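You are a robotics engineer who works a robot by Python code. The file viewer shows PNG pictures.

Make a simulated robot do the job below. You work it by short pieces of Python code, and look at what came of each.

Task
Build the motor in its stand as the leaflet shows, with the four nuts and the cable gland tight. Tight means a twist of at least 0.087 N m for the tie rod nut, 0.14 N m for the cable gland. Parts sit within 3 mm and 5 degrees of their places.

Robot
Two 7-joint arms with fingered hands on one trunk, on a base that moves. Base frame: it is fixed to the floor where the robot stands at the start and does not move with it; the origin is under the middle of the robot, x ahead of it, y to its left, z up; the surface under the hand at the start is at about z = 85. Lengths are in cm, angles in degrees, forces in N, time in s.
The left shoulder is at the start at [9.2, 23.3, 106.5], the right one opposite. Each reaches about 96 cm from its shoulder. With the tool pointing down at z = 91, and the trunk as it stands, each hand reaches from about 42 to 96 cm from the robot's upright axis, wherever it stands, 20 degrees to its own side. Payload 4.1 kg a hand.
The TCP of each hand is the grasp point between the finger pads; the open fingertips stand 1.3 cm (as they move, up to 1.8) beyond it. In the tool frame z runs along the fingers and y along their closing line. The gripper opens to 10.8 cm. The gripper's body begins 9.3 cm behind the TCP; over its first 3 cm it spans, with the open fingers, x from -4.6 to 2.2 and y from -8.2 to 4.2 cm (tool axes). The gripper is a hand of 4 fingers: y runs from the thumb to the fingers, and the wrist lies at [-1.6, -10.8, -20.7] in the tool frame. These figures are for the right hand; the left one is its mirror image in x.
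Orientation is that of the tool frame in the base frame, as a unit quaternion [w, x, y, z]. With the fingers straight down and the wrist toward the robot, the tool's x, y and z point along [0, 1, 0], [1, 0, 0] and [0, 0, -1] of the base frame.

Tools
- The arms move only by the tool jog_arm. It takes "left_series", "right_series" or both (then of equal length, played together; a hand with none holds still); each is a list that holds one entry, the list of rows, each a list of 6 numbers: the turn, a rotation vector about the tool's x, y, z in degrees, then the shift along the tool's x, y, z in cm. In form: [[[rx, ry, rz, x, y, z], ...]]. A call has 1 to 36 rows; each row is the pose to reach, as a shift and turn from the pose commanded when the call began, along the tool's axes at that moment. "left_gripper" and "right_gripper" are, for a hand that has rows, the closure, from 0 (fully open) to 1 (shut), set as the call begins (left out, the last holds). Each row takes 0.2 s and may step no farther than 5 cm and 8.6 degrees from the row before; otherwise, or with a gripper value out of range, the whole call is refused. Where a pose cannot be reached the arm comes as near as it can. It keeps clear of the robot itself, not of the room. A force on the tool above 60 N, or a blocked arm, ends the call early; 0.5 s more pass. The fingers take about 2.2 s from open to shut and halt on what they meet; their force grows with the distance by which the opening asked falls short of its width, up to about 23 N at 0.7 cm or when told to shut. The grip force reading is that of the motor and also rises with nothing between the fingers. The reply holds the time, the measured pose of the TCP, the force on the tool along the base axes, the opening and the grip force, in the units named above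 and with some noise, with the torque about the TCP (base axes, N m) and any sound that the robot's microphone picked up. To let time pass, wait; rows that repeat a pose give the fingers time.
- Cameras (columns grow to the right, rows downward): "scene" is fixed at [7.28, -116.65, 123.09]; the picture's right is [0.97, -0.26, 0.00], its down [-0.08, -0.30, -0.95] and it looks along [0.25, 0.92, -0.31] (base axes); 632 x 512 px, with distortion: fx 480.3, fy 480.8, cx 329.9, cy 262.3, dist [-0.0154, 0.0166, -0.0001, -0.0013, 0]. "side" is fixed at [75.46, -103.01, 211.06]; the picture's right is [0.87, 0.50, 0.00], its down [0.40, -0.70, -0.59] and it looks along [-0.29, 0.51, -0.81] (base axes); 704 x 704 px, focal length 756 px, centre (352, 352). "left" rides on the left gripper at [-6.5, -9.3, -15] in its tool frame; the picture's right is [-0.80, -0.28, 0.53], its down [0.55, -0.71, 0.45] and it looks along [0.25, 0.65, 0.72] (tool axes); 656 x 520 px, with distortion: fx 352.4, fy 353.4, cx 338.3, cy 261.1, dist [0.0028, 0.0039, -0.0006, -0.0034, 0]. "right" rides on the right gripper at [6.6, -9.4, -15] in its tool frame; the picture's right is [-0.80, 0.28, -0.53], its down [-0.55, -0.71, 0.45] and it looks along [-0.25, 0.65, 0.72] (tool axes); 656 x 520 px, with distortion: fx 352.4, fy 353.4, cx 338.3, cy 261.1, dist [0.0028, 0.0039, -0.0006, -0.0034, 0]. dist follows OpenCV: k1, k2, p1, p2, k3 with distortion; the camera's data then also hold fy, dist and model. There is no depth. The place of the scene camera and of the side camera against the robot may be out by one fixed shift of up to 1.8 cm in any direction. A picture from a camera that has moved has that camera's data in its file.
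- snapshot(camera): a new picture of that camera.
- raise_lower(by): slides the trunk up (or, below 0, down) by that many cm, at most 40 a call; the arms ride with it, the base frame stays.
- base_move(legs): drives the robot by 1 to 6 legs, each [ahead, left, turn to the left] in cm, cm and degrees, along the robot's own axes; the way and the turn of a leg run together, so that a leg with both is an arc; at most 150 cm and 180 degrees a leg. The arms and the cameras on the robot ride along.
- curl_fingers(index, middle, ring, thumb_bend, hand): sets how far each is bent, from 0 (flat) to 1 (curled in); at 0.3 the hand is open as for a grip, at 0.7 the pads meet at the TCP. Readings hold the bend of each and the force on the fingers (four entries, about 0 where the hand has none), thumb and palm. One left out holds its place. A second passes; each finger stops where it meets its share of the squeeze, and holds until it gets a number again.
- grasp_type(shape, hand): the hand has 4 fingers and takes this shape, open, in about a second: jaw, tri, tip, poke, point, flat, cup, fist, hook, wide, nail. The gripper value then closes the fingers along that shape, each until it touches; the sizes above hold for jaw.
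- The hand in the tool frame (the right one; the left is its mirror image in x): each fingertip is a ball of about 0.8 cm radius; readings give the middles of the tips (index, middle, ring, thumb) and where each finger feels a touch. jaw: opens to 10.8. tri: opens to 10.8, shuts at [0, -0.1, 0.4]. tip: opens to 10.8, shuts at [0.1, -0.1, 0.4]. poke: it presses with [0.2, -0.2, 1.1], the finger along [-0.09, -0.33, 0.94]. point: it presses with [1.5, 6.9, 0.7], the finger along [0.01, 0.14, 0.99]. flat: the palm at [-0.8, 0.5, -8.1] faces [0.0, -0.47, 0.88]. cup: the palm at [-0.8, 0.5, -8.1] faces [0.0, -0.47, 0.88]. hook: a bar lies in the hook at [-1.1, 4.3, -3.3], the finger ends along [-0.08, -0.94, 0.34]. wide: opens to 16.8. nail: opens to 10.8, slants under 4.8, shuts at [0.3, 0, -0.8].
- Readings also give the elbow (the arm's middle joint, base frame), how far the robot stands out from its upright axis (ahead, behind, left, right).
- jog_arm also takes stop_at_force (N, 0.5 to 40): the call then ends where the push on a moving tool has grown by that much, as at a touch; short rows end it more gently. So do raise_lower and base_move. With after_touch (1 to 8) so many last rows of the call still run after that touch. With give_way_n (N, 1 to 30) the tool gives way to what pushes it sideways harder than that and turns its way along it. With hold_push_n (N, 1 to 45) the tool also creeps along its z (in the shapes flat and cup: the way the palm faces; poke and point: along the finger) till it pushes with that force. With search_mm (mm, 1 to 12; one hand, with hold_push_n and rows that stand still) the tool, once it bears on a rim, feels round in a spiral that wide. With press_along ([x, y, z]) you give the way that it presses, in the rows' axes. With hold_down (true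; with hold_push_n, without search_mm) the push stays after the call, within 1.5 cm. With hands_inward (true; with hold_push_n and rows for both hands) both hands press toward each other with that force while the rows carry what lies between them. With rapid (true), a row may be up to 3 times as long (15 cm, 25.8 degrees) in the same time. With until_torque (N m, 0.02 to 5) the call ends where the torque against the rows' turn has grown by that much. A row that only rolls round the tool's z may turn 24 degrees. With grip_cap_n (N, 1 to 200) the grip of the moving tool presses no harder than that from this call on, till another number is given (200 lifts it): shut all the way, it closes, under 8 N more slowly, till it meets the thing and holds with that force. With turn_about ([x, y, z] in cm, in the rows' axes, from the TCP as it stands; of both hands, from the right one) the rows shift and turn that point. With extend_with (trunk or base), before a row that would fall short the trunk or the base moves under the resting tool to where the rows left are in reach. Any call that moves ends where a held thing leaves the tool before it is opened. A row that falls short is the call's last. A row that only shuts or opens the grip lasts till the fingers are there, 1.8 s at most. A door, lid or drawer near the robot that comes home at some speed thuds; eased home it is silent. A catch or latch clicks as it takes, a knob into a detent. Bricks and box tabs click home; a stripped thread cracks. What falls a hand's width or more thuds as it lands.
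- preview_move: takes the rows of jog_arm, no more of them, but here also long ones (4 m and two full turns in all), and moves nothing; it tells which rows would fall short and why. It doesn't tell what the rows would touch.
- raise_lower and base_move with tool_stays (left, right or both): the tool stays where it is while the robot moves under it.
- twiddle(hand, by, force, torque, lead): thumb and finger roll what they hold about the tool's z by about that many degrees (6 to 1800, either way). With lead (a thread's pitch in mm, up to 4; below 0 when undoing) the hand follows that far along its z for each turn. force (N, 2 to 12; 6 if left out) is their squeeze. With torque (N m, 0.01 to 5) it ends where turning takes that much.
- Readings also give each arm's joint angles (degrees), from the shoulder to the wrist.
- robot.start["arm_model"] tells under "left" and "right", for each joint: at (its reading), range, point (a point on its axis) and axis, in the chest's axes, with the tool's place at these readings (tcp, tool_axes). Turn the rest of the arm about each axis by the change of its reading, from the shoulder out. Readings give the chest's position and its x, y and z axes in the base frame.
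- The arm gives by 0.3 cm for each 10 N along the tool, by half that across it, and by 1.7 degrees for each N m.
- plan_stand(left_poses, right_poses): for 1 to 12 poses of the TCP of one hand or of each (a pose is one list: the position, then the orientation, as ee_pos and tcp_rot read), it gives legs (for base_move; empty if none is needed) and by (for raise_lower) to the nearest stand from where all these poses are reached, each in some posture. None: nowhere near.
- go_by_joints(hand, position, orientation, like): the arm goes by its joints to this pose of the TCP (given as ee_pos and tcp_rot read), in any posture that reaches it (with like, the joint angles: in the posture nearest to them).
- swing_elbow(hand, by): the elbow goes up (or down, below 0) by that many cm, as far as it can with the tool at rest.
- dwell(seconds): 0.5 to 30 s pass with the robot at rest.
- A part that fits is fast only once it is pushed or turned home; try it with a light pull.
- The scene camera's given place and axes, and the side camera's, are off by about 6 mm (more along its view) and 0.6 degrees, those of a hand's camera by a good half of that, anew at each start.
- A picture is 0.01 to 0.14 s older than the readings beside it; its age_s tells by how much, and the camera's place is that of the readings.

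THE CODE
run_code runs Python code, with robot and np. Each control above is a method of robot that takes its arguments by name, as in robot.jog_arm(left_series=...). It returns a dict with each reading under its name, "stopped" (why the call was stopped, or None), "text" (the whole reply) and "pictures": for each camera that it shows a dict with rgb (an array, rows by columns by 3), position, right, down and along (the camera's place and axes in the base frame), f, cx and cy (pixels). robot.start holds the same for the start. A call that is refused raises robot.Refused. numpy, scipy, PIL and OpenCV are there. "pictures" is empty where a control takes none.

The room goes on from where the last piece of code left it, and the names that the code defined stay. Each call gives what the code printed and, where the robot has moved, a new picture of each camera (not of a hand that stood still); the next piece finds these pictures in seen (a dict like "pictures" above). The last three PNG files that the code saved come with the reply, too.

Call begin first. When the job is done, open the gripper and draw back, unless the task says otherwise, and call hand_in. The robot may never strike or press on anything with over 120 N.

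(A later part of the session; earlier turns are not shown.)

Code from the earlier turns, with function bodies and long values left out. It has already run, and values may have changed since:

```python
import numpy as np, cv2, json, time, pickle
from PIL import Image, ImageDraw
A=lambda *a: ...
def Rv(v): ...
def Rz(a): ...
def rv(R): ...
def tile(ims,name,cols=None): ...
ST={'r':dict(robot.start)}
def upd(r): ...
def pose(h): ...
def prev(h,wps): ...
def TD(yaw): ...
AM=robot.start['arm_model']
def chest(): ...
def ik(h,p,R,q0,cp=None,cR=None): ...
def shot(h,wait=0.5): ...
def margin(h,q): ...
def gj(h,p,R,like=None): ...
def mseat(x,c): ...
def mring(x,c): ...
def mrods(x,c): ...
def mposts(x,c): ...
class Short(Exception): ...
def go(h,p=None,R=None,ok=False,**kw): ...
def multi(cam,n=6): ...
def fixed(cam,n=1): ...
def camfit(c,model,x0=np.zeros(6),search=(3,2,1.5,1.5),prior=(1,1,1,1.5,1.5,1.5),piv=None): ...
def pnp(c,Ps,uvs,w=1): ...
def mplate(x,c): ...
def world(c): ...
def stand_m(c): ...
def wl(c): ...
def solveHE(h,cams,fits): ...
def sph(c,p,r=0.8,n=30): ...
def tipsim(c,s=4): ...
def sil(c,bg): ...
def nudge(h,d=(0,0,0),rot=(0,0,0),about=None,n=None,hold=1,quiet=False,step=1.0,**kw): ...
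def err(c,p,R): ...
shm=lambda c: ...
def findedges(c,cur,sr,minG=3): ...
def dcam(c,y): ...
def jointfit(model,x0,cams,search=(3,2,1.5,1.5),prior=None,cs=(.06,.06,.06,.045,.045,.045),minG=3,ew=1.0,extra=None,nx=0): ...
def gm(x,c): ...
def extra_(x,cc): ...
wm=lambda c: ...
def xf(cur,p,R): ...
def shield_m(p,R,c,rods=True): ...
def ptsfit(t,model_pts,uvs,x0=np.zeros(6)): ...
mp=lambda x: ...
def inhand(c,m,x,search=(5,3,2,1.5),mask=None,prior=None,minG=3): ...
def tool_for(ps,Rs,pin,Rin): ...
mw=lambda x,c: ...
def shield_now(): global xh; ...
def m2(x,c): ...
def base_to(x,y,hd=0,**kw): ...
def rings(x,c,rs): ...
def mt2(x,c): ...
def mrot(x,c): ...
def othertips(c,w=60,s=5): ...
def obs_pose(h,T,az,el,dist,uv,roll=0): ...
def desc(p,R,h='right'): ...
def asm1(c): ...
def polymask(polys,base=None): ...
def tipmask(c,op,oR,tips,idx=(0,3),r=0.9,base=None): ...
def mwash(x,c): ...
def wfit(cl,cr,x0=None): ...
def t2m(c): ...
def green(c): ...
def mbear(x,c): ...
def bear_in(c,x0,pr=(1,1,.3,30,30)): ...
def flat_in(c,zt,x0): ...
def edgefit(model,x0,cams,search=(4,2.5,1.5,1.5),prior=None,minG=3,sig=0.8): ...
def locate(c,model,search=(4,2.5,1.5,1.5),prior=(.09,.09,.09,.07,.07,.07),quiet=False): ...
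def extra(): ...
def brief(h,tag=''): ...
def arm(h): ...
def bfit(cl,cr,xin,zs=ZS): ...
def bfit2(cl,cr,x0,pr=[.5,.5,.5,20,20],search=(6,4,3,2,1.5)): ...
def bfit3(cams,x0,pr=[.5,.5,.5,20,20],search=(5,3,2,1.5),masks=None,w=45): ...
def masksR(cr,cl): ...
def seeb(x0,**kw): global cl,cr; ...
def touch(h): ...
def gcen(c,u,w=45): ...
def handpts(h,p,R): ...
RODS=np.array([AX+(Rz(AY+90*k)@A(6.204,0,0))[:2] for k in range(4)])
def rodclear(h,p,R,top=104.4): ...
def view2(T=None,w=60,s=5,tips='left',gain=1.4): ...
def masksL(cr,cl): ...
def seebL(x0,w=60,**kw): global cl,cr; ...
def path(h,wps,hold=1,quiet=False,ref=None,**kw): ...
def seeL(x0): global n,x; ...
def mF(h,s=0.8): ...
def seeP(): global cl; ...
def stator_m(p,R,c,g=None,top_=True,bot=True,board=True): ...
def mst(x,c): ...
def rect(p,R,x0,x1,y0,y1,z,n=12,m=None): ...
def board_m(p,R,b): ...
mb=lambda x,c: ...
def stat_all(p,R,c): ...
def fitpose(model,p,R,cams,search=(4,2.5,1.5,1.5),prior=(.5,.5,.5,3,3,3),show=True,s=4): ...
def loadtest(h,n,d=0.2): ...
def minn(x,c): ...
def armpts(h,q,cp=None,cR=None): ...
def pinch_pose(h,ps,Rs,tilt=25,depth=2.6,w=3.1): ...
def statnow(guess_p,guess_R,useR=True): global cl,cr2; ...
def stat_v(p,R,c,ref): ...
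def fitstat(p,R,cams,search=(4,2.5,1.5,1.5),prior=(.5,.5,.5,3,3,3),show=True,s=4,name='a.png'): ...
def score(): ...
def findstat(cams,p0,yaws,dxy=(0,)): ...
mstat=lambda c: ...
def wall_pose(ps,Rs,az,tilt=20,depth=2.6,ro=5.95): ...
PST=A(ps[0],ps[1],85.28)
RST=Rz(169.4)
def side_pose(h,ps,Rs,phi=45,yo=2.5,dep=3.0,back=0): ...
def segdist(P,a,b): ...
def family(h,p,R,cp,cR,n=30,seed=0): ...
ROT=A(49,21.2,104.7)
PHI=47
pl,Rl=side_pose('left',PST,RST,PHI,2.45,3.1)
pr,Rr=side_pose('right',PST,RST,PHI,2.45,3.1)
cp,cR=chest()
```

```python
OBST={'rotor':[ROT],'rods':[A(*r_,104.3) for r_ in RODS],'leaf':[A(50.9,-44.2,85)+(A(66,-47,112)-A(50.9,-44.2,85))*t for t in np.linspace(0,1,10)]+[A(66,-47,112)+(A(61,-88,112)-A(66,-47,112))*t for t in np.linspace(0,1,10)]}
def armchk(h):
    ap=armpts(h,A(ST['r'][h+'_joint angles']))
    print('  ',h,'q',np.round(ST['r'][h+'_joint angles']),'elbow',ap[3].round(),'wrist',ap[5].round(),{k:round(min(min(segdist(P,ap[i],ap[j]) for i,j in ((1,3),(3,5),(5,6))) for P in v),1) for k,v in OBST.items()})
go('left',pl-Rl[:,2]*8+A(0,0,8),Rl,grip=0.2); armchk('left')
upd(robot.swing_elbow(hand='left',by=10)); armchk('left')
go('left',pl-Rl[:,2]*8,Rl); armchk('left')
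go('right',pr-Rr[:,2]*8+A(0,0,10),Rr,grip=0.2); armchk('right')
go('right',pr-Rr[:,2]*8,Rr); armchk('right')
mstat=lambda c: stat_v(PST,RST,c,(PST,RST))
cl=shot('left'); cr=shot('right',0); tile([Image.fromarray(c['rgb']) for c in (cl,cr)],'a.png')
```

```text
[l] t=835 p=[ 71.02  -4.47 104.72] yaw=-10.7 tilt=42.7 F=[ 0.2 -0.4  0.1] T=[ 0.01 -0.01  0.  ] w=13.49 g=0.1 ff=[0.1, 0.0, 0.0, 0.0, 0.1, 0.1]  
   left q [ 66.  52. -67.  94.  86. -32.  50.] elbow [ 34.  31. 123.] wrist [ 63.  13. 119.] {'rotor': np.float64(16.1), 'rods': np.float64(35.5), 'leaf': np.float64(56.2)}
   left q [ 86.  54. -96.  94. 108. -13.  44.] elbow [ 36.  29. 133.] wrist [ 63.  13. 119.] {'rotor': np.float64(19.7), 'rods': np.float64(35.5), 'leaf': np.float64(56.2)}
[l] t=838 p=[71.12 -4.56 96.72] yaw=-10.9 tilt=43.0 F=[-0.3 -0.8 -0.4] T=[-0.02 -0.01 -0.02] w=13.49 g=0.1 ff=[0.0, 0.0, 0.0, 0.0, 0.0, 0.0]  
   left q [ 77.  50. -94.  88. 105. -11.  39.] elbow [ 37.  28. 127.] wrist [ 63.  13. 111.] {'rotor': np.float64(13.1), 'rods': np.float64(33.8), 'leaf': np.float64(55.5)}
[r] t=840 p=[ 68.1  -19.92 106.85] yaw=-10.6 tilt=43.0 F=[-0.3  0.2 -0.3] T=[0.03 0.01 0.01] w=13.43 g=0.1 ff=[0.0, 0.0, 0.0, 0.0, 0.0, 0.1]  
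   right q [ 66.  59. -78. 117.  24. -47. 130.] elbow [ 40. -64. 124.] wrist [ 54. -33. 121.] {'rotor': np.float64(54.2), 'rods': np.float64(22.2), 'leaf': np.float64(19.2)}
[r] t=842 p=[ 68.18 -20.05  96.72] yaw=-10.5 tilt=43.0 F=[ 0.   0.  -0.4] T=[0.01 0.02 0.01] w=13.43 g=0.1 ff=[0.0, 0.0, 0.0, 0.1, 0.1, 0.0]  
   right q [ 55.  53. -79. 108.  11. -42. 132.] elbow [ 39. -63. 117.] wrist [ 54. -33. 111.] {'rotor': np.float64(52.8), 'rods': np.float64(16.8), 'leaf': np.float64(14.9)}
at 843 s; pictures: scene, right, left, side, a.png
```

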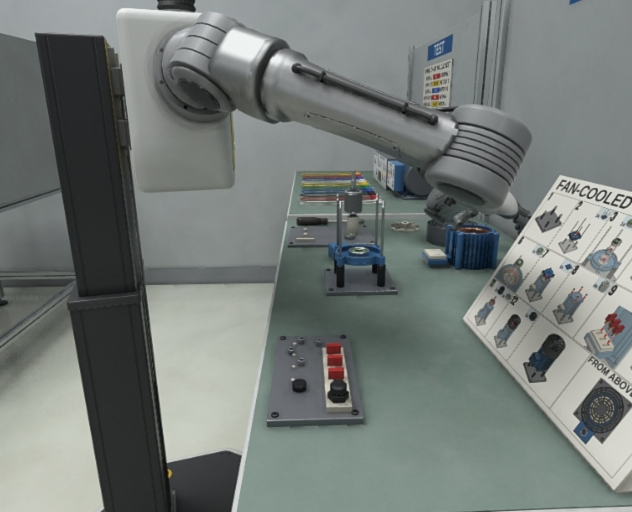

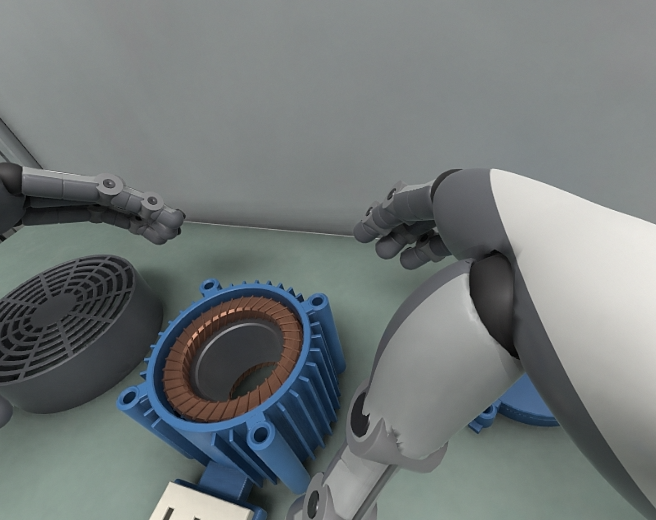

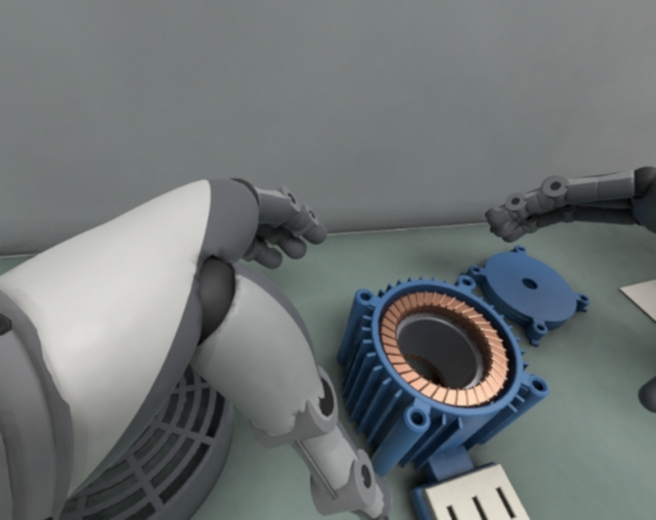

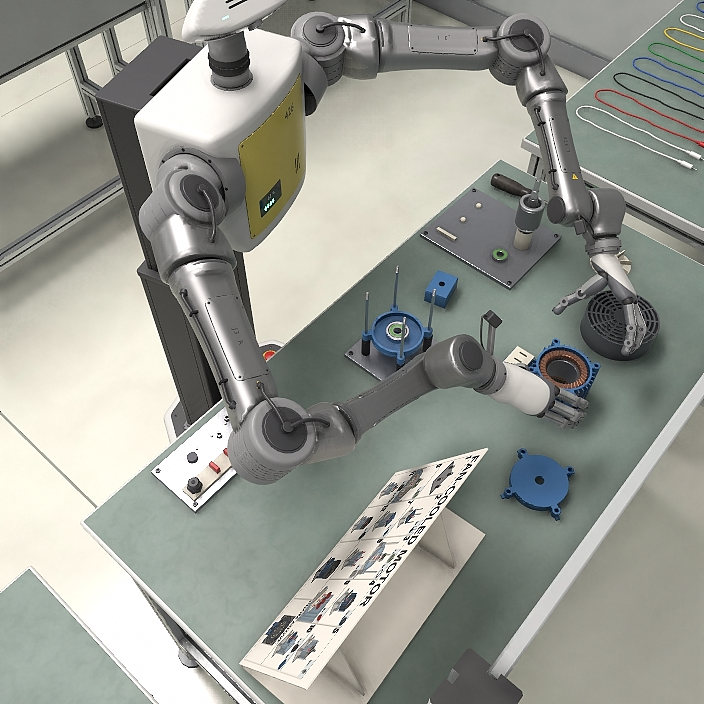

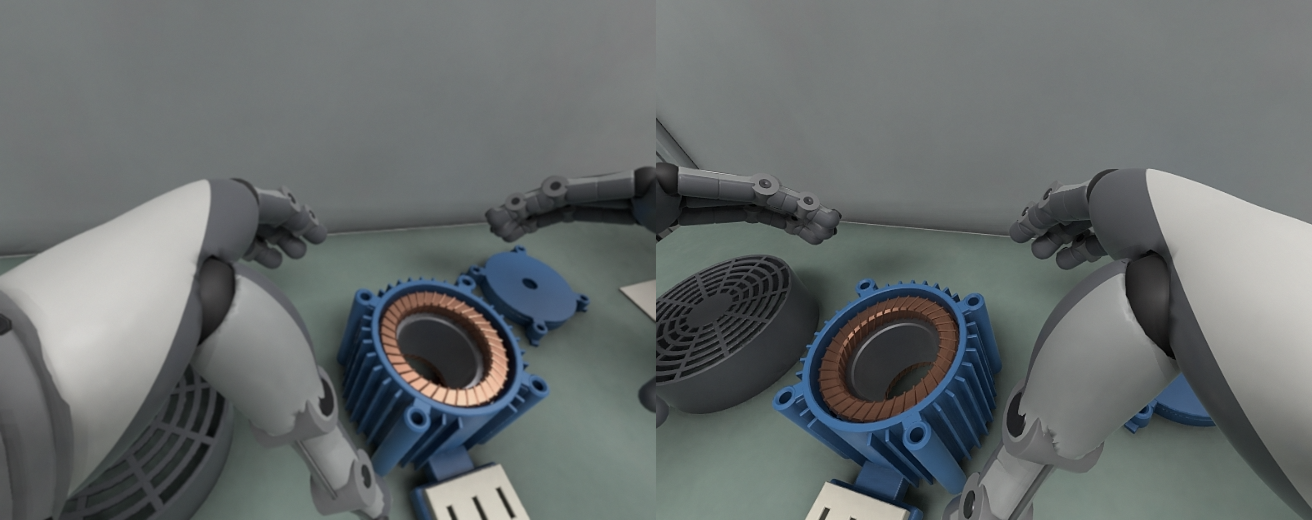

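```python
def pmask(poly):
    im=Image.new('L',(656,520),0); ImageDraw.Draw(im).polygon(poly,fill=1); return np.array(im)
WML=pmask([(0,265),(100,215),(205,175),(250,175),(300,187),(338,230),(328,258),(280,275),(315,320),(348,395),(380,440),(400,490),(398,520),(0,520)])
WM=pmask([(656,212),(495,162),(440,162),(395,177),(347,225),(362,253),(395,275),(370,350),(340,405),(295,470),(280,520),(656,520)])
cl['mask']=WML; cr['mask']=WM
ps,Rs=fitstat(PST,RST,[cl,cr],prior=(.3,.3,.1,.3,.3,2),show=False); print(ps,rv(Rs),ST['inf'])
PST=A(ps[0],ps[1],ps[2]); RST=Rz(rv(Rs)[2])
pl,Rl=side_pose('left',PST,RST,PHI,2.45,3.1); pr,Rr=side_pose('right',PST,RST,PHI,2.45,3.1)
for h,c,p,R in (('left',cl,pl,Rl),('right',cr,pr,Rr)):
    c=locate(c,mstat); dp,dr=err(c,p-R[:,2]*8,R); print(dp,dr); nudge(h,dp,dr,quiet=True)
    nudge(h,R[:,2]*8,step=0.8,stop_at_force=4); touch(h); armchk(h)
cl=shot('left'); cr=shot('right',0); cl['mask']=WML; cr['mask']=WM
for c,p,R in ((cl,pl,Rl),(cr,pr,Rr)): print(err(locate(c,mstat),p,R))
```

```text
[ 69.73 -12.53  85.23] [ -0.27  -0.04 169.02] used 577/792 med 0.39px in 0.68
  locate l [-0.04 -0.    0.04 -0.07  0.16  0.15] used 315/396 med 0.37px in 0.68
[-0.22 -0.09  0.12] [-0.07  0.09 -0.02]
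[l] t=848 p=[69.86 -9.93 90.93] yaw=-10.8 tilt=43.0 F=[ 0.5 -0.4 -0.1] T=[ 0.01  0.03 -0.02] w=13.49 g=0.0 ff=[0.0, 0.0, 0.0, 0.1, 0.1, 0.1]  
  touch [] tips [[-0.85, 7.44, -0.48], [0.89, -7.53, -0.45]]
   left q [  86.   38. -117.   86.  114.    8.   42.] elbow [ 41.  21. 129.] wrist [ 62.   7. 105.] {'rotor': np.float64(14.0), 'rods': np.float64(29.0), 'leaf': np.float64(49.7)}
  locate r [-0.01 -0.03  0.04 -0.03 -0.02  0.02] used 289/396 med 0.26px in 0.87
[-0.32 -0.22 -0.06] [ 0.01  0.1  -0.47]
[r] t=852 p=[ 69.05 -15.06  90.95] yaw=-10.8 tilt=43.0 F=[ 0.8  0.6 -0.5] T=[-0.01 -0.02  0.  ] w=13.43 g=0.1 ff=[0.1, 0.0, 0.1, 0.1, 0.1, 0.1]  
  touch [] tips [[0.88, 7.45, -0.36], [-0.9, -7.35, -0.48]]
   right q [ 52.  42. -79.  97.   6. -41. 134.] elbow [ 40. -57. 112.] wrist [ 55. -28. 105.] {'rotor': np.float64(47.7), 'rods': np.float64(13.6), 'leaf': np.float64(14.3)}
  locate l [-0.04 -0.04  0.05 -0.05  0.08  0.11] used 198/396 med 0.27px in 0.73
(array([-0.01, -0.03,  0.01]), array([-0.05, -0.  , -0.14]))
  locate r [-0.05 -0.05  0.08 -0.08  0.01  0.08] used 211/396 med 0.28px in 0.82
(array([-0.09,  0.16, -0.06]), array([-0.02,  0.07,  0.04]))
at 852 s; pictures: scene, right, left, side
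```

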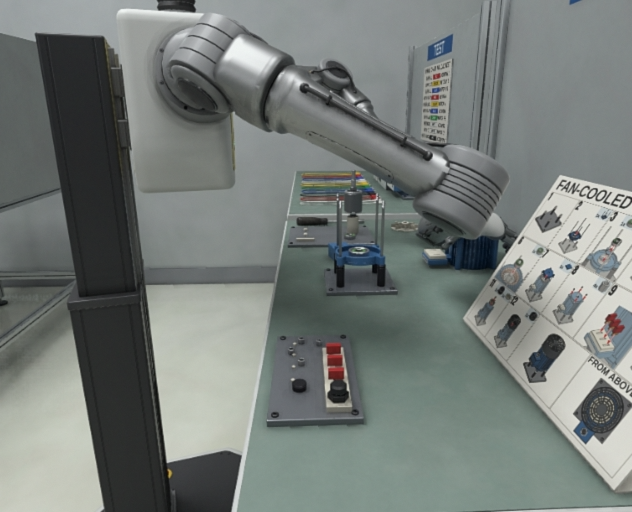

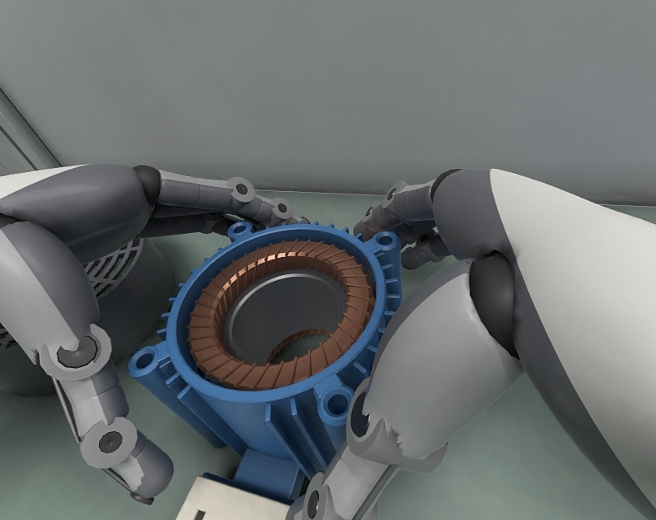

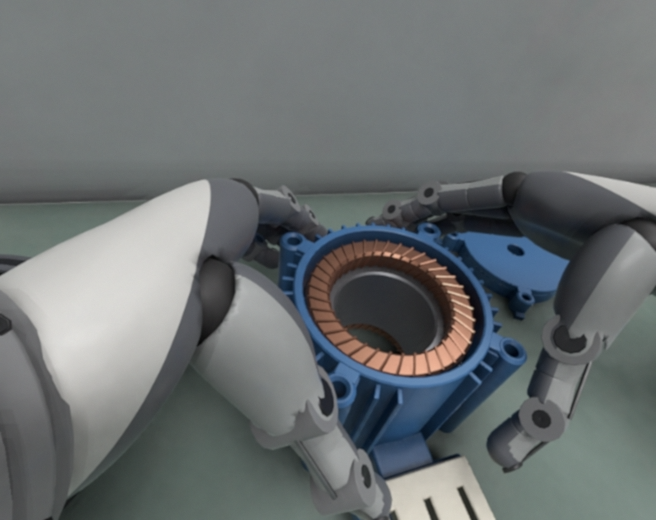

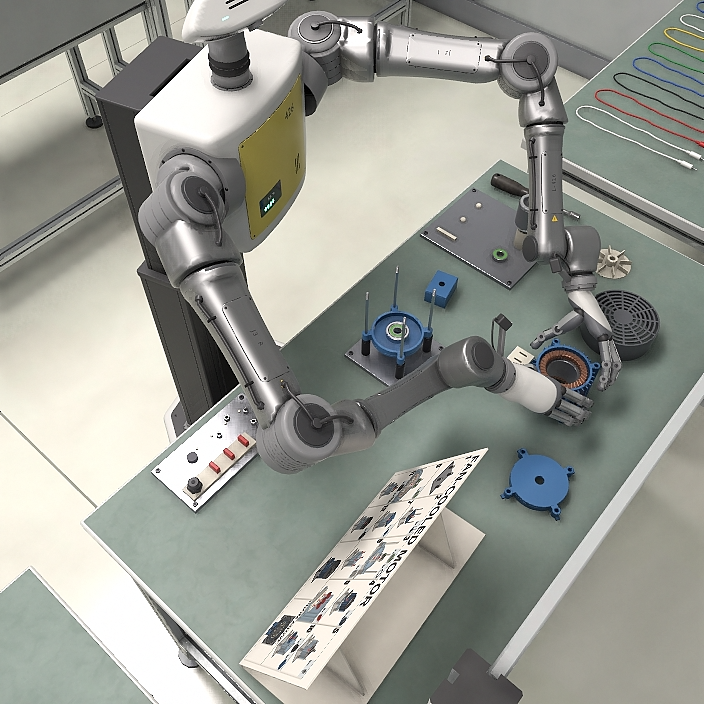

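```python
def both(d=(0,0,0),rot=(0,0,0),about=None,n=None,hold=0,step=1.0,grip=None,dl=(0,0,0),dr_=(0,0,0),**kw):
    d=A(d); rot=A(rot); n=n or max(1,int(np.ceil(max(np.linalg.norm(d)/step,np.linalg.norm(rot)/3)))); a={}
    ab=(pose('left')[0]+pose('right')[0])/2 if about is None else A(about)
    for h,e in (('left',A(dl)),('right',A(dr_))):
        p,R=pose(h); rows=[]
        for k in range(1,n+1):
            Q=Rv(rot*k/n); pk=Q@(p-ab)+ab+(d+e)*k/n
            rows.append([float(v) for v in list(R.T@rot*k/n)+list(R.T@(pk-p))])
        a[h+'_series']=[rows+[rows[-1]]*hold]
        if grip is not None: a[h+'_gripper']=float(grip)
    r=upd(robot.jog_arm(**a,**kw))
    if r['stopped'] or extra(): print('  STOP',r['stopped'],extra())
    return r
def st2(s=0.6,t=False):
    r=upd(robot.dwell(seconds=s)); fl,fr=A(r['left_mean force']),A(r['right_mean force'])
    print('zl %.2f zr %.2f'%(r['left_ee_pos'][2],r['right_ee_pos'][2]),'FL',fl,'FR',fr,'sum',fl+fr,'ff',r['left_finger forces'][:5],r['right_finger forces'][:5])
    if t: touch('left'); touch('right')
    return fl,fr
nudge('right',(-0.09,0.14,-0.03),quiet=True)
both(n=8,grip=1.0,grip_cap_n=200); st2(t=True)
for k in range(7):
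    both((0,0,0.2),n=2); st2()
st2(t=True)
```

```text
STOP stopped in row 4 (right hand): the held thing left the tool; the commanded pose is now the measured one 
zl 91.11 zr 91.18 FL [-1.39  3.59  5.23] FR [ 1.83 -4.97  3.5 ] sum [ 0.44 -1.38  8.73] ff [25.0, 9.3, 3.0, 0.0, 34.3] [21.2, 10.5, 3.2, 0.0, 29.4]
  touch [' [[-0.97, 5.2, -2.73], [0.93, 5.12, 0.57], [2.67, 5.24, 0.18], [0.08, -4.71, -2.83]]'] tips [[-1.23, 6.42, 0.35], [0.72, -5.75, 0.28]]
  touch [' [[1.0, 5.14, -2.79], [-0.94, 5.1, 0.58], [-2.59, 5.34, 0.17], [-0.3, -4.94, -2.04]]'] tips [[1.22, 6.31, 0.29], [-0.54, -5.41, 0.23]]
zl 91.27 zr 91.22 FL [-0.68  3.65  1.13] FR [-2.11 -5.64  1.47] sum [-2.79 -1.99  2.6 ] ff [24.8, 11.0, 3.4, 0.1, 32.1] [24.2, 12.9, 3.3, 0.0, 31.7]
zl 91.28 zr 91.28 FL [-2.34  4.25  0.02] FR [ 0.3  -5.57 -0.7 ] sum [-2.04 -1.32 -0.68] ff [22.3, 11.2, 3.5, 0.0, 31.5] [22.0, 13.4, 2.8, 0.0, 26.6]
zl 91.33 zr 91.28 FL [ 0.12  5.82 -2.77] FR [ 1.87 -6.03 -4.13] sum [ 1.99 -0.21 -6.9 ] ff [21.7, 11.7, 3.7, 0.1, 30.4] [18.3, 13.8, 3.3, 0.0, 23.0]
zl 91.39 zr 91.35 FL [-1.4   6.89 -4.34] FR [ 3.18 -6.5  -6.29] sum [  1.78   0.39 -10.63] ff [17.9, 10.5, 4.0, 0.0, 29.1] [15.7, 11.4, 2.8, 0.0, 20.6]
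zl 91.58 zr 91.34 FL [ 1.73  8.18 -7.89] FR [ 2.34 -6.78 -7.66] sum [  4.07   1.4  -15.55] ff [14.2, 11.7, 4.9, 0.0, 26.9] [14.7, 10.9, 2.6, 0.1, 21.6]
zl 91.51 zr 91.54 FL [ 1.32  9.19 -9.73] FR [ 2.86 -7.3  -9.89] sum [  4.18   1.89 -19.62] ff [12.2, 10.9, 4.6, 0.1, 26.3] [12.9, 10.5, 2.3, 0.0, 20.5]
zl 91.67 zr 91.67 FL [  0.73   7.82 -11.26] FR [  1.91  -8.05 -10.4 ] sum [  2.64  -0.23 -21.66] ff [11.2, 10.4, 4.7, 0.0, 25.2] [11.7, 10.6, 2.5, 0.2, 21.3]
zl 91.68 zr 91.67 FL [  1.59   8.18 -11.1 ] FR [  1.16  -7.71 -10.12] sum [  2.75   0.47 -21.22] ff [10.5, 10.5, 4.8, 0.0, 25.1] [9.1, 10.1, 2.5, 0.0, 19.9]
  touch [' [[-0.67, 5.14, -2.26], [0.81, 4.97, 0.73], [2.6, 5.05, 0.22], [0.21, -4.72, -2.22]]'] tips [[-0.93, 6.09, 0.31], [0.76, -5.46, 0.23]]
  touch [' [[0.67, 5.03, -2.37], [-0.69, 4.86, 0.67], [-2.5, 5.1, 0.39], [-0.5, -4.91, -0.16]]'] tips [[0.85, 5.88, 0.49], [-0.6, -5.27, 0.13]]
at 867 s; pictures: scene, right, left, side
```

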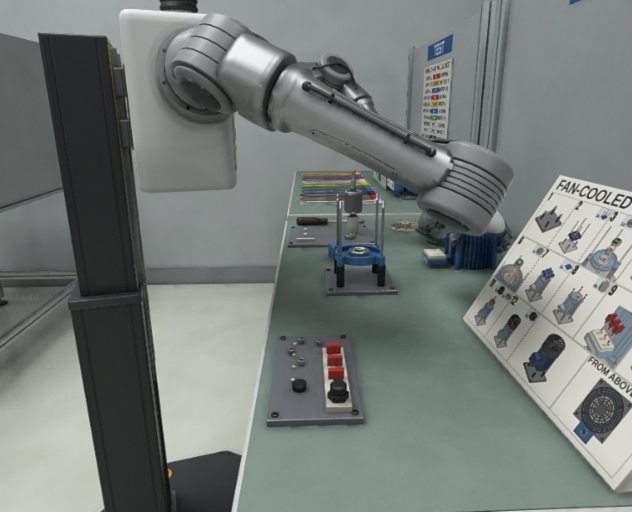

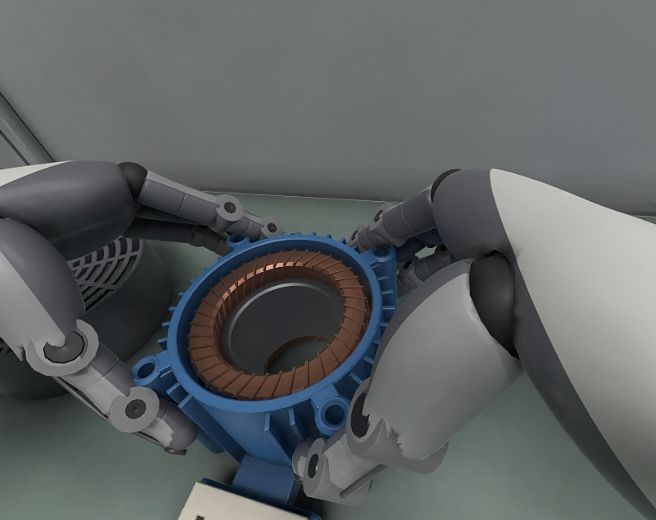

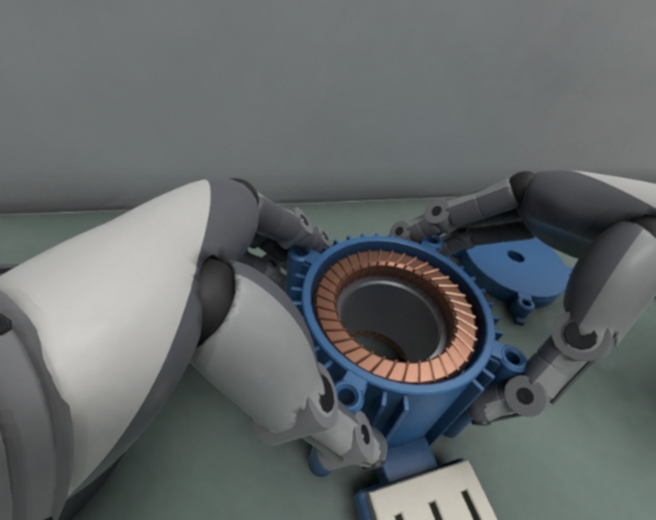

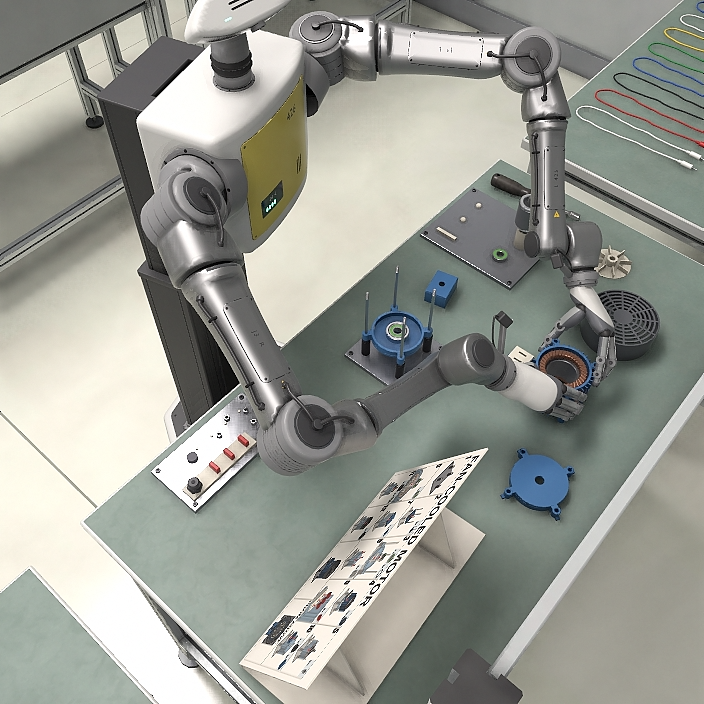

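```python
both((0,0,-0.7),n=3); st2(); both(n=3,grip=0.2); st2()
cl=shot('left'); cr=shot('right',0); cl['mask']=WML; cr['mask']=WM
ps,Rs=fitstat(PST,RST,[cl,cr],prior=(.3,.3,.1,.3,.3,2),show=False); print(ps,rv(Rs),ST['inf'])
PST=A(ps[0],ps[1],85.23); RST=Rz(rv(Rs)[2]); PHI=24
pl,Rl=side_pose('left',PST,RST,PHI,2.45,3.8); pr,Rr=side_pose('right',PST,RST,PHI,2.45,3.8)
cp,cR=chest()
for h,p,R in (('left',pl,Rl),('right',pr,Rr)):
    q,e=ik(h,p,R,A(ST['r'][h+'_joint angles'])); ap=armpts(h,q); print(h,np.round(q),e,ap[3].round(),ap[5].round(),{k:round(min(min(segdist(P,ap[i],ap[j]) for i,j in ((1,3),(3,5),(5,6))) for P in v),1) for k,v in OBST.items()})
    print(prev(h,[(p,R)])[:100])
```

```text
zl 91.55 zr 91.61 FL [-0.06  9.47  0.61] FR [  0.52 -10.35   0.78] sum [ 0.46 -0.88  1.39] ff [12.1, 9.7, 3.8, 0.0, 24.1] [10.7, 10.1, 2.2, 0.0, 19.1]
zl 91.67 zr 91.57 FL [-0.19 -0.29  0.  ] FR [-0.16  0.03  0.01] sum [-0.35 -0.26  0.01] ff [0.1, 0.1, 0.1, 0.1, 0.1] [0.1, 0.0, 0.0, 0.1, 0.0]
[ 69.61 -12.52  85.29] [ -0.38   0.08 169.39] used 385/792 med 0.35px in 0.73
left [ 46.  32. -49.  71. 115. -32.   9.] 0 [ 32.  24. 107.] [63. 11. 97.] {'rotor': np.float64(4.8), 'rods': np.float64(32.8), 'leaf': np.float64(52.6)}
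every row is in reach
left fingertips at the last pose, as now bent (base frame): [[77.2, -11.2, 91.
right [ 32.  34. -57.  85. -19. -16. 144.] 0 [ 32. -56. 101.] [ 55. -32.  97.] {'rotor': np.float64(51.8), 'rods': np.float64(16.1), 'leaf': np.float64(10.7)}
every row is in reach
right fingertips at the last pose, as now bent (base frame): [[76.2, -16.3, 91
at 872 s; pictures: scene, right, left, side
```

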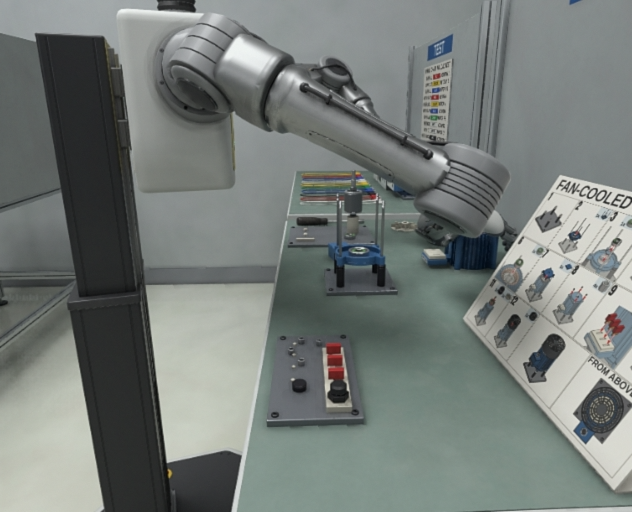

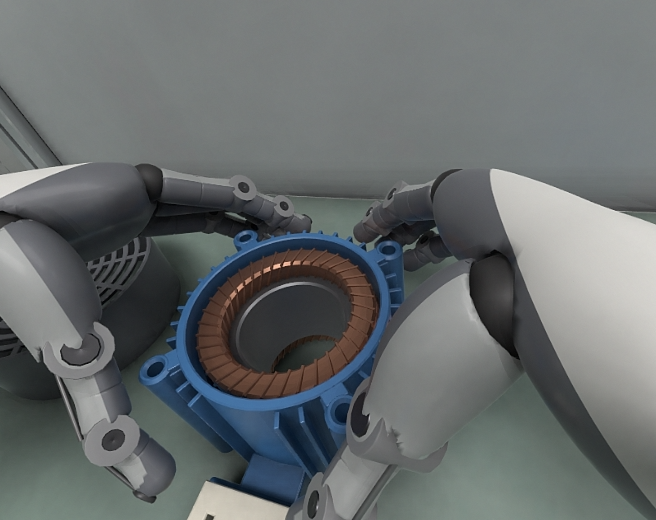

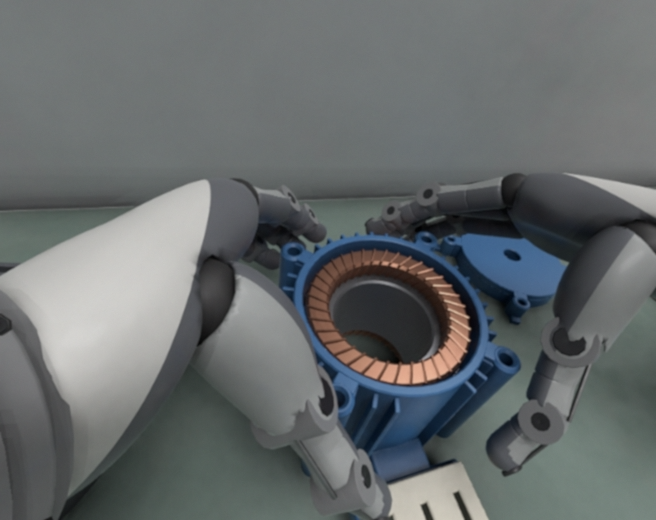

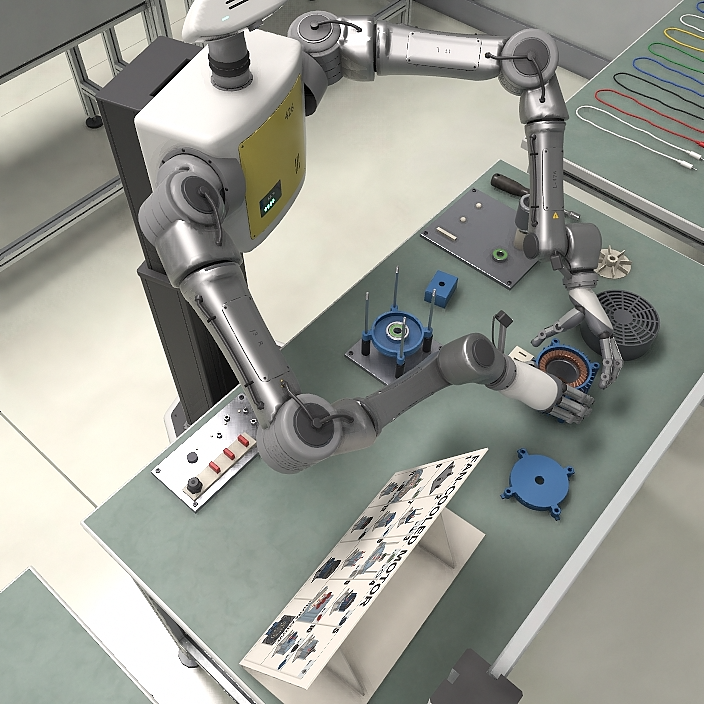

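```python
def clear(h):
    ap=armpts(h,A(ST['r'][h+'_joint angles']))
    return {k:float(round(min(min(segdist(P,ap[i],ap[j]) for i,j in ((1,3),(3,5),(5,6))) for P in v),1)) for k,v in OBST.items()}
def armchk(h):
    ap=armpts(h,A(ST['r'][h+'_joint angles'])); print('  ',h,'q',np.round(ST['r'][h+'_joint angles']),'elbow',ap[3].round(),'wrist',ap[5].round(),clear(h))
for h in ('left','right'):
    for ph,dep in ((42,2.9),(37,3.2),(32,3.4),(28,3.6),(24,3.8)):
        p,R=side_pose(h,PST,RST,ph,2.45,dep); go(h,p,R,astep=2.5,quiet=True,stop_at_force=5); armchk(h)
        if min(clear(h).values())<10: upd(robot.swing_elbow(hand=h,by=6)); armchk(h)
        assert min(clear(h).values())>7.5
```

```text
left q [ 74.  42. -99.  86.  99.  -0.  47.] elbow [ 39.  25. 123.] wrist [ 62.   8. 104.] {'rotor': 9.8, 'rods': 29.7, 'leaf': 50.5}
   left q [ 77.  41. -98.  79. 149.  -6.  -1.] elbow [ 40.  24. 125.] wrist [ 62.   8. 104.] {'rotor': 10.6, 'rods': 29.6, 'leaf': 50.5}
   left q [ 69.  41. -87.  77. 142. -12.   1.] elbow [ 38.  25. 121.] wrist [ 62.   9. 102.] {'rotor': 8.0, 'rods': 30.7, 'leaf': 51.4}
   left q [ 72.  40. -90.  74. 157. -13. -10.] elbow [ 39.  24. 122.] wrist [ 62.   9. 103.] {'rotor': 8.9, 'rods': 30.6, 'leaf': 51.3}
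   left q [ 66.  40. -82.  71. 156. -18. -13.] elbow [ 38.  25. 119.] wrist [ 62.  10. 101.] {'rotor': 6.3, 'rods': 31.3, 'leaf': 51.8}
   left q [ 67.  40. -84.  70. 161. -18. -16.] elbow [ 38.  25. 119.] wrist [ 62.  10. 100.] {'rotor': 6.4, 'rods': 31.4, 'leaf': 51.9}
Traceback (most recent call last):
  File "code160", line 10, in <module>
    assert min(clear(h).values())>7.5
           ^^^^^^^^^^^^^^^^^^^^^^^^^^
AssertionError
at 879 s; pictures: scene, left, side
```

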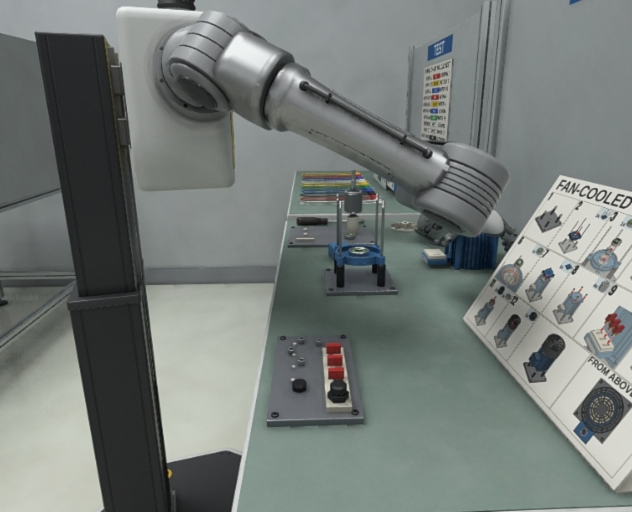

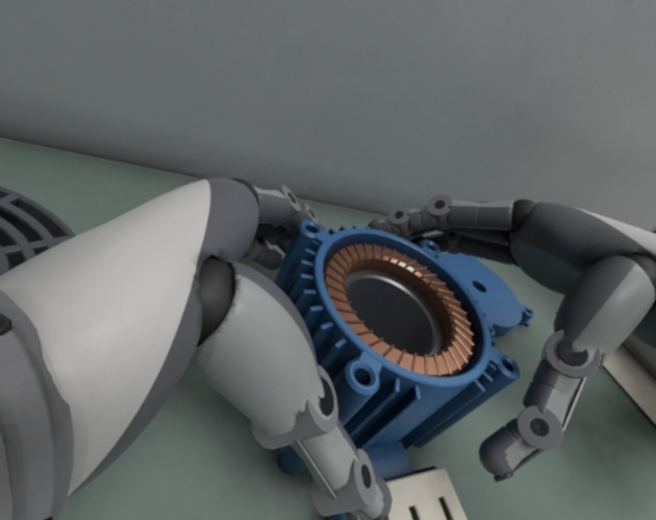

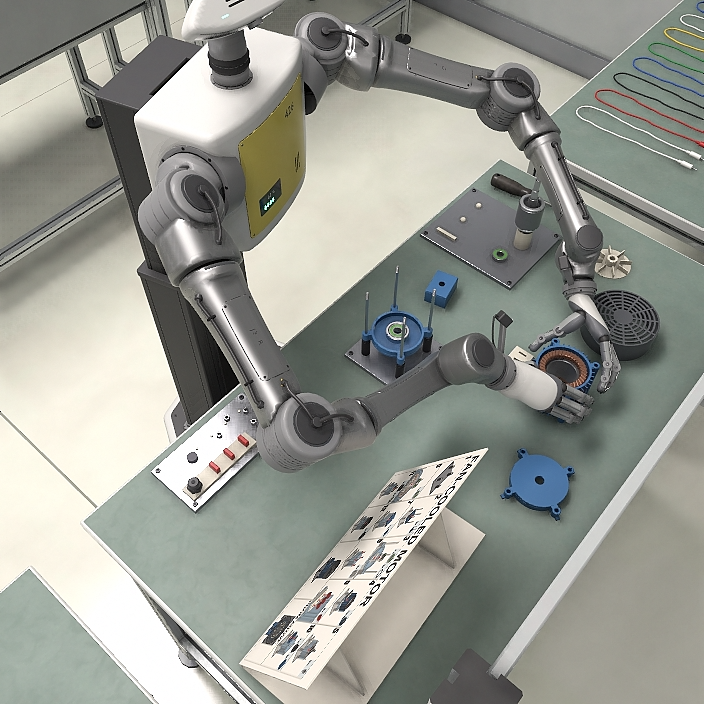

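```python
PHI=32
for ph,dep in ((42,2.9),(37,3.3),(32,3.8)):
    p,R=side_pose('right',PST,RST,ph,2.45,dep); go('right',p,R,astep=2.5,quiet=True,stop_at_force=5); armchk('right')
pl,Rl=side_pose('left',PST,RST,PHI,2.45,3.8); pr,Rr=side_pose('right',PST,RST,PHI,2.45,3.8)
for h,m,p,R in (('left',WML,pl,Rl),('right',WM,pr,Rr)):
    c=shot(h); c['mask']=m; dp,dr=err(locate(c,mstat),p,R); print(dp,dr); nudge(h,dp,dr,quiet=True,stop_at_force=5); armchk(h); touch(h)
both(n=3,grip=1.0,grip_cap_n=200); both(n=3); st2(t=True)
```

```text
right q [ 48.  41. -75.  96.   0. -37. 135.] elbow [ 38. -58. 110.] wrist [ 55. -29. 104.] {'rotor': 48.8, 'rods': 13.8, 'leaf': 13.5}
   right q [ 43.  40. -70.  93.  -4. -31. 137.] elbow [ 36. -58. 107.] wrist [ 55. -30. 102.] {'rotor': 49.6, 'rods': 14.2, 'leaf': 12.8}
   right q [ 38.  38. -65.  90.  -9. -26. 138.] elbow [ 34. -57. 104.] wrist [ 55. -31. 100.] {'rotor': 50.4, 'rods': 14.7, 'leaf': 12.0}
  locate l [ 0.02 -0.05 -0.04 -0.11  0.18  0.07] used 215/396 med 0.37px in 0.68
[-0.07  0.1  -0.28] [ 0.17 -0.24 -0.09]
   left q [ 66.  40. -84.  70. 160. -18. -17.] elbow [ 38.  25. 119.] wrist [ 62.  10. 100.] {'rotor': 6.1, 'rods': 31.4, 'leaf': 51.9}
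  touch [] tips [[-0.89, 7.53, -0.48], [0.85, -7.59, -0.47]]
  locate r [-0.02 -0.08  0.01 -0.    0.01  0.04] used 217/396 med 0.26px in 0.73
[-0.04 -0.05 -0.08] [-0.12 -0.23  0.19]
   right q [ 38.  38. -65.  90. -10. -25. 138.] elbow [ 34. -57. 104.] wrist [ 55. -31. 100.] {'rotor': 50.5, 'rods': 14.7, 'leaf': 12.0}
  touch [] tips [[0.93, 7.49, -0.42], [-0.96, -7.43, -0.55]]
zl 90.24 zr 90.10 FL [ 3.16  4.59 -0.01] FR [ 0.9  -3.31  0.02] sum [4.06 1.28 0.01] ff [17.8, 7.9, 4.9, 0.0, 28.5] [12.6, 6.6, 4.6, 0.1, 21.7]
  touch [' [[-1.06, 5.28, -2.79], [0.89, 5.18, 0.64], [2.79, 5.23, -0.12], [0.3, -4.9, -2.12]]'] tips [[-0.88, 6.37, 0.14], [0.68, -5.84, 0.33]]
  touch [' [[1.17, 5.26, -2.78], [-0.82, 5.31, 0.65], [-2.76, 5.24, -0.32], [-0.37, -4.9, -1.98]]'] tips [[0.96, 6.21, 0.08], [-0.67, -5.59, 0.25]]
at 888 s; pictures: scene, right, left, side
```

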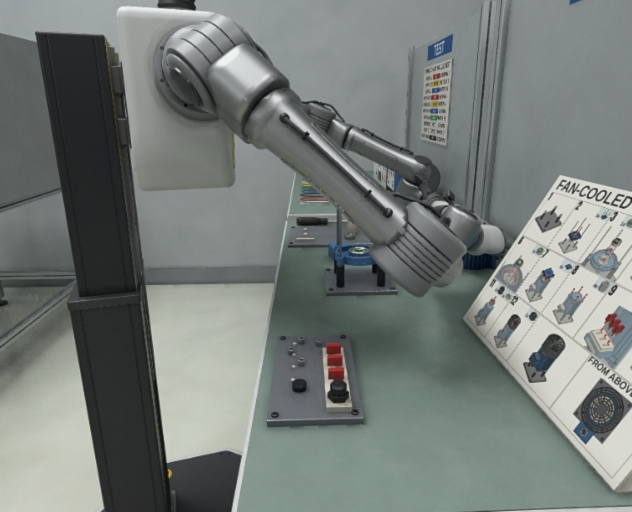

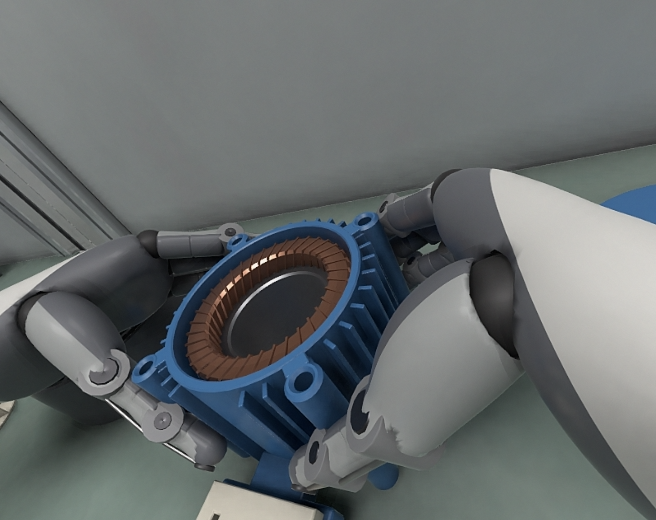

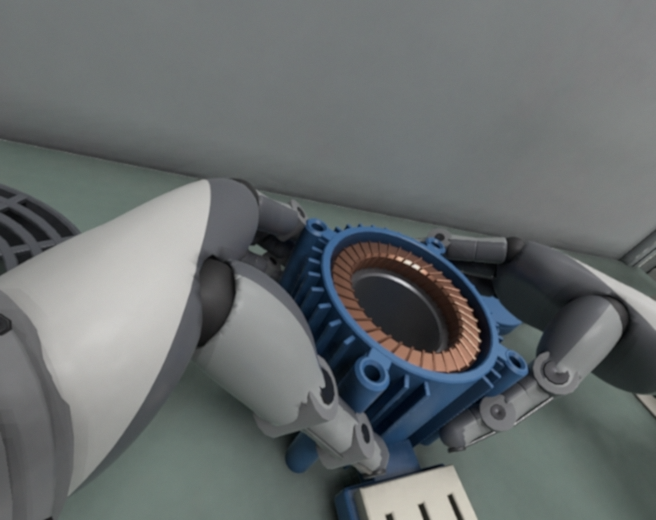

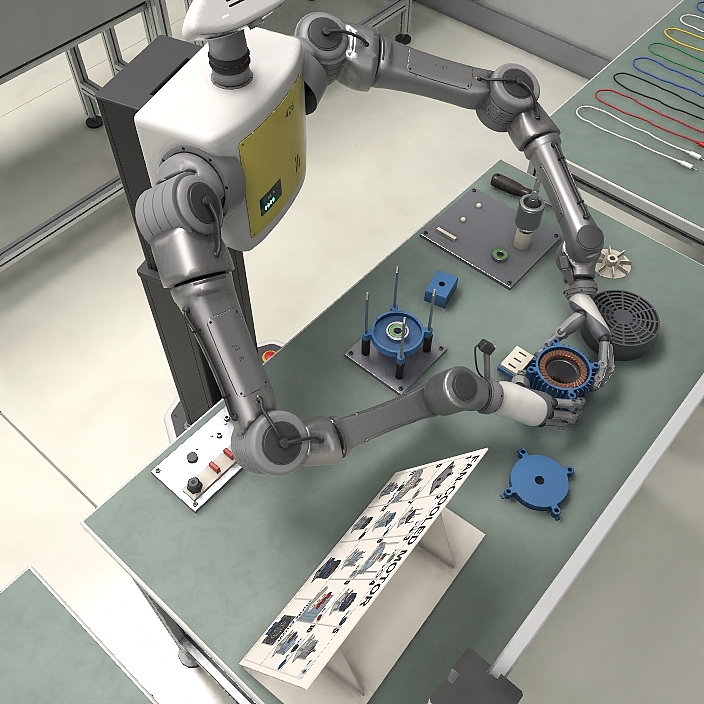

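```python
for k in range(8):
    both((0,0,0.2),n=2); st2()
st2(t=True)
def cams2():
    global cl,cr
    cl=shot('left',0); cr=shot('right',0); cl['mask']=WML; cr['mask']=WM; return [cl,cr]
cams2(); best=[]
for dz in (0,0.4,0.8):
    a,b=fitstat(PST+A(0,0,dz),RST,[cl,cr],show=False); best.append((score(),a,b)); print(a-PST,rv(b@RST.T),ST['inf'])
```

```text
zl 90.28 zr 90.13 FL [ 3.    4.57 -3.73] FR [ 0.57 -3.41 -4.08] sum [ 3.57  1.16 -7.81] ff [15.7, 8.7, 5.6, 0.1, 27.4] [12.0, 7.3, 5.4, 0.0, 22.5]
zl 90.31 zr 90.15 FL [ 3.89  4.53 -8.29] FR [-0.12 -3.76 -5.39] sum [  3.77   0.77 -13.68] ff [15.5, 8.8, 6.0, 0.0, 26.7] [10.9, 7.4, 5.2, 0.0, 22.6]
zl 90.29 zr 90.25 FL [  4.29   4.63 -10.24] FR [ -1.72  -4.06 -11.28] sum [  2.57   0.57 -21.52] ff [13.1, 9.7, 5.8, 0.1, 25.0] [9.4, 8.0, 6.9, 0.1, 25.6]
zl 90.50 zr 90.20 FL [  4.46   5.41 -13.35] FR [ -3.98  -5.59 -13.81] sum [  0.48  -0.18 -27.16] ff [11.7, 9.7, 6.4, 0.0, 24.0] [9.7, 8.3, 7.5, 0.0, 29.3]
zl 90.71 zr 90.38 FL [  4.25   4.82 -13.76] FR [ -4.    -4.54 -14.78] sum [  0.25   0.28 -28.54] ff [11.4, 10.0, 6.7, 0.1, 23.5] [8.7, 7.8, 6.8, 0.0, 26.9]
zl 90.86 zr 90.55 FL [  4.67   5.31 -14.62] FR [ -4.43  -5.36 -13.9 ] sum [  0.24  -0.05 -28.52] ff [11.2, 10.8, 6.0, 0.0, 22.9] [9.5, 8.8, 7.2, 0.0, 30.4]
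zl 90.95 zr 90.84 FL [  4.96   5.33 -14.37] FR [ -5.12  -5.18 -13.71] sum [ -0.16   0.15 -28.08] ff [11.3, 10.6, 6.1, 0.0, 23.0] [10.6, 8.9, 7.1, 0.1, 31.0]
zl 91.09 zr 90.98 FL [  3.66   5.69 -14.31] FR [ -3.84  -5.96 -14.44] sum [ -0.18  -0.27 -28.75] ff [10.8, 10.5, 5.9, 0.0, 23.6] [10.0, 9.2, 6.6, 0.1, 28.8]
zl 91.08 zr 90.97 FL [  3.64   6.08 -14.5 ] FR [ -3.67  -6.08 -14.12] sum [ -0.03   0.   -28.62] ff [12.5, 10.6, 5.8, 0.0, 26.6] [10.2, 9.3, 6.7, 0.0, 28.5]
  touch [' [[-1.11, 5.2, -2.71], [0.81, 5.2, 0.59], [2.71, 5.32, -0.21], [0.3, -4.85, -2.03]]'] tips [[-0.85, 6.33, 0.21], [0.6, -5.54, 0.22]]
  touch [' [[1.13, 5.52, -2.7], [-0.71, 5.54, 0.63], [-2.74, 5.54, -0.23], [-0.31, -4.75, -1.95]]'] tips [[0.96, 6.47, 0.06], [-0.61, -5.32, 0.26]]
[ 0.04 -0.06  0.02] [-0.41 -0.02  0.6 ] used 303/792 med 0.86px in 0.36
[ 0.01 -0.06  0.49] [-0.34  0.31 -0.05] used 335/792 med 0.68px in 0.42
[0.16 0.08 0.75] [ 0.38 -0.76  0.34] used 402/792 med 0.58px in 0.52
at 901 s; pictures: scene, right, left, side
```

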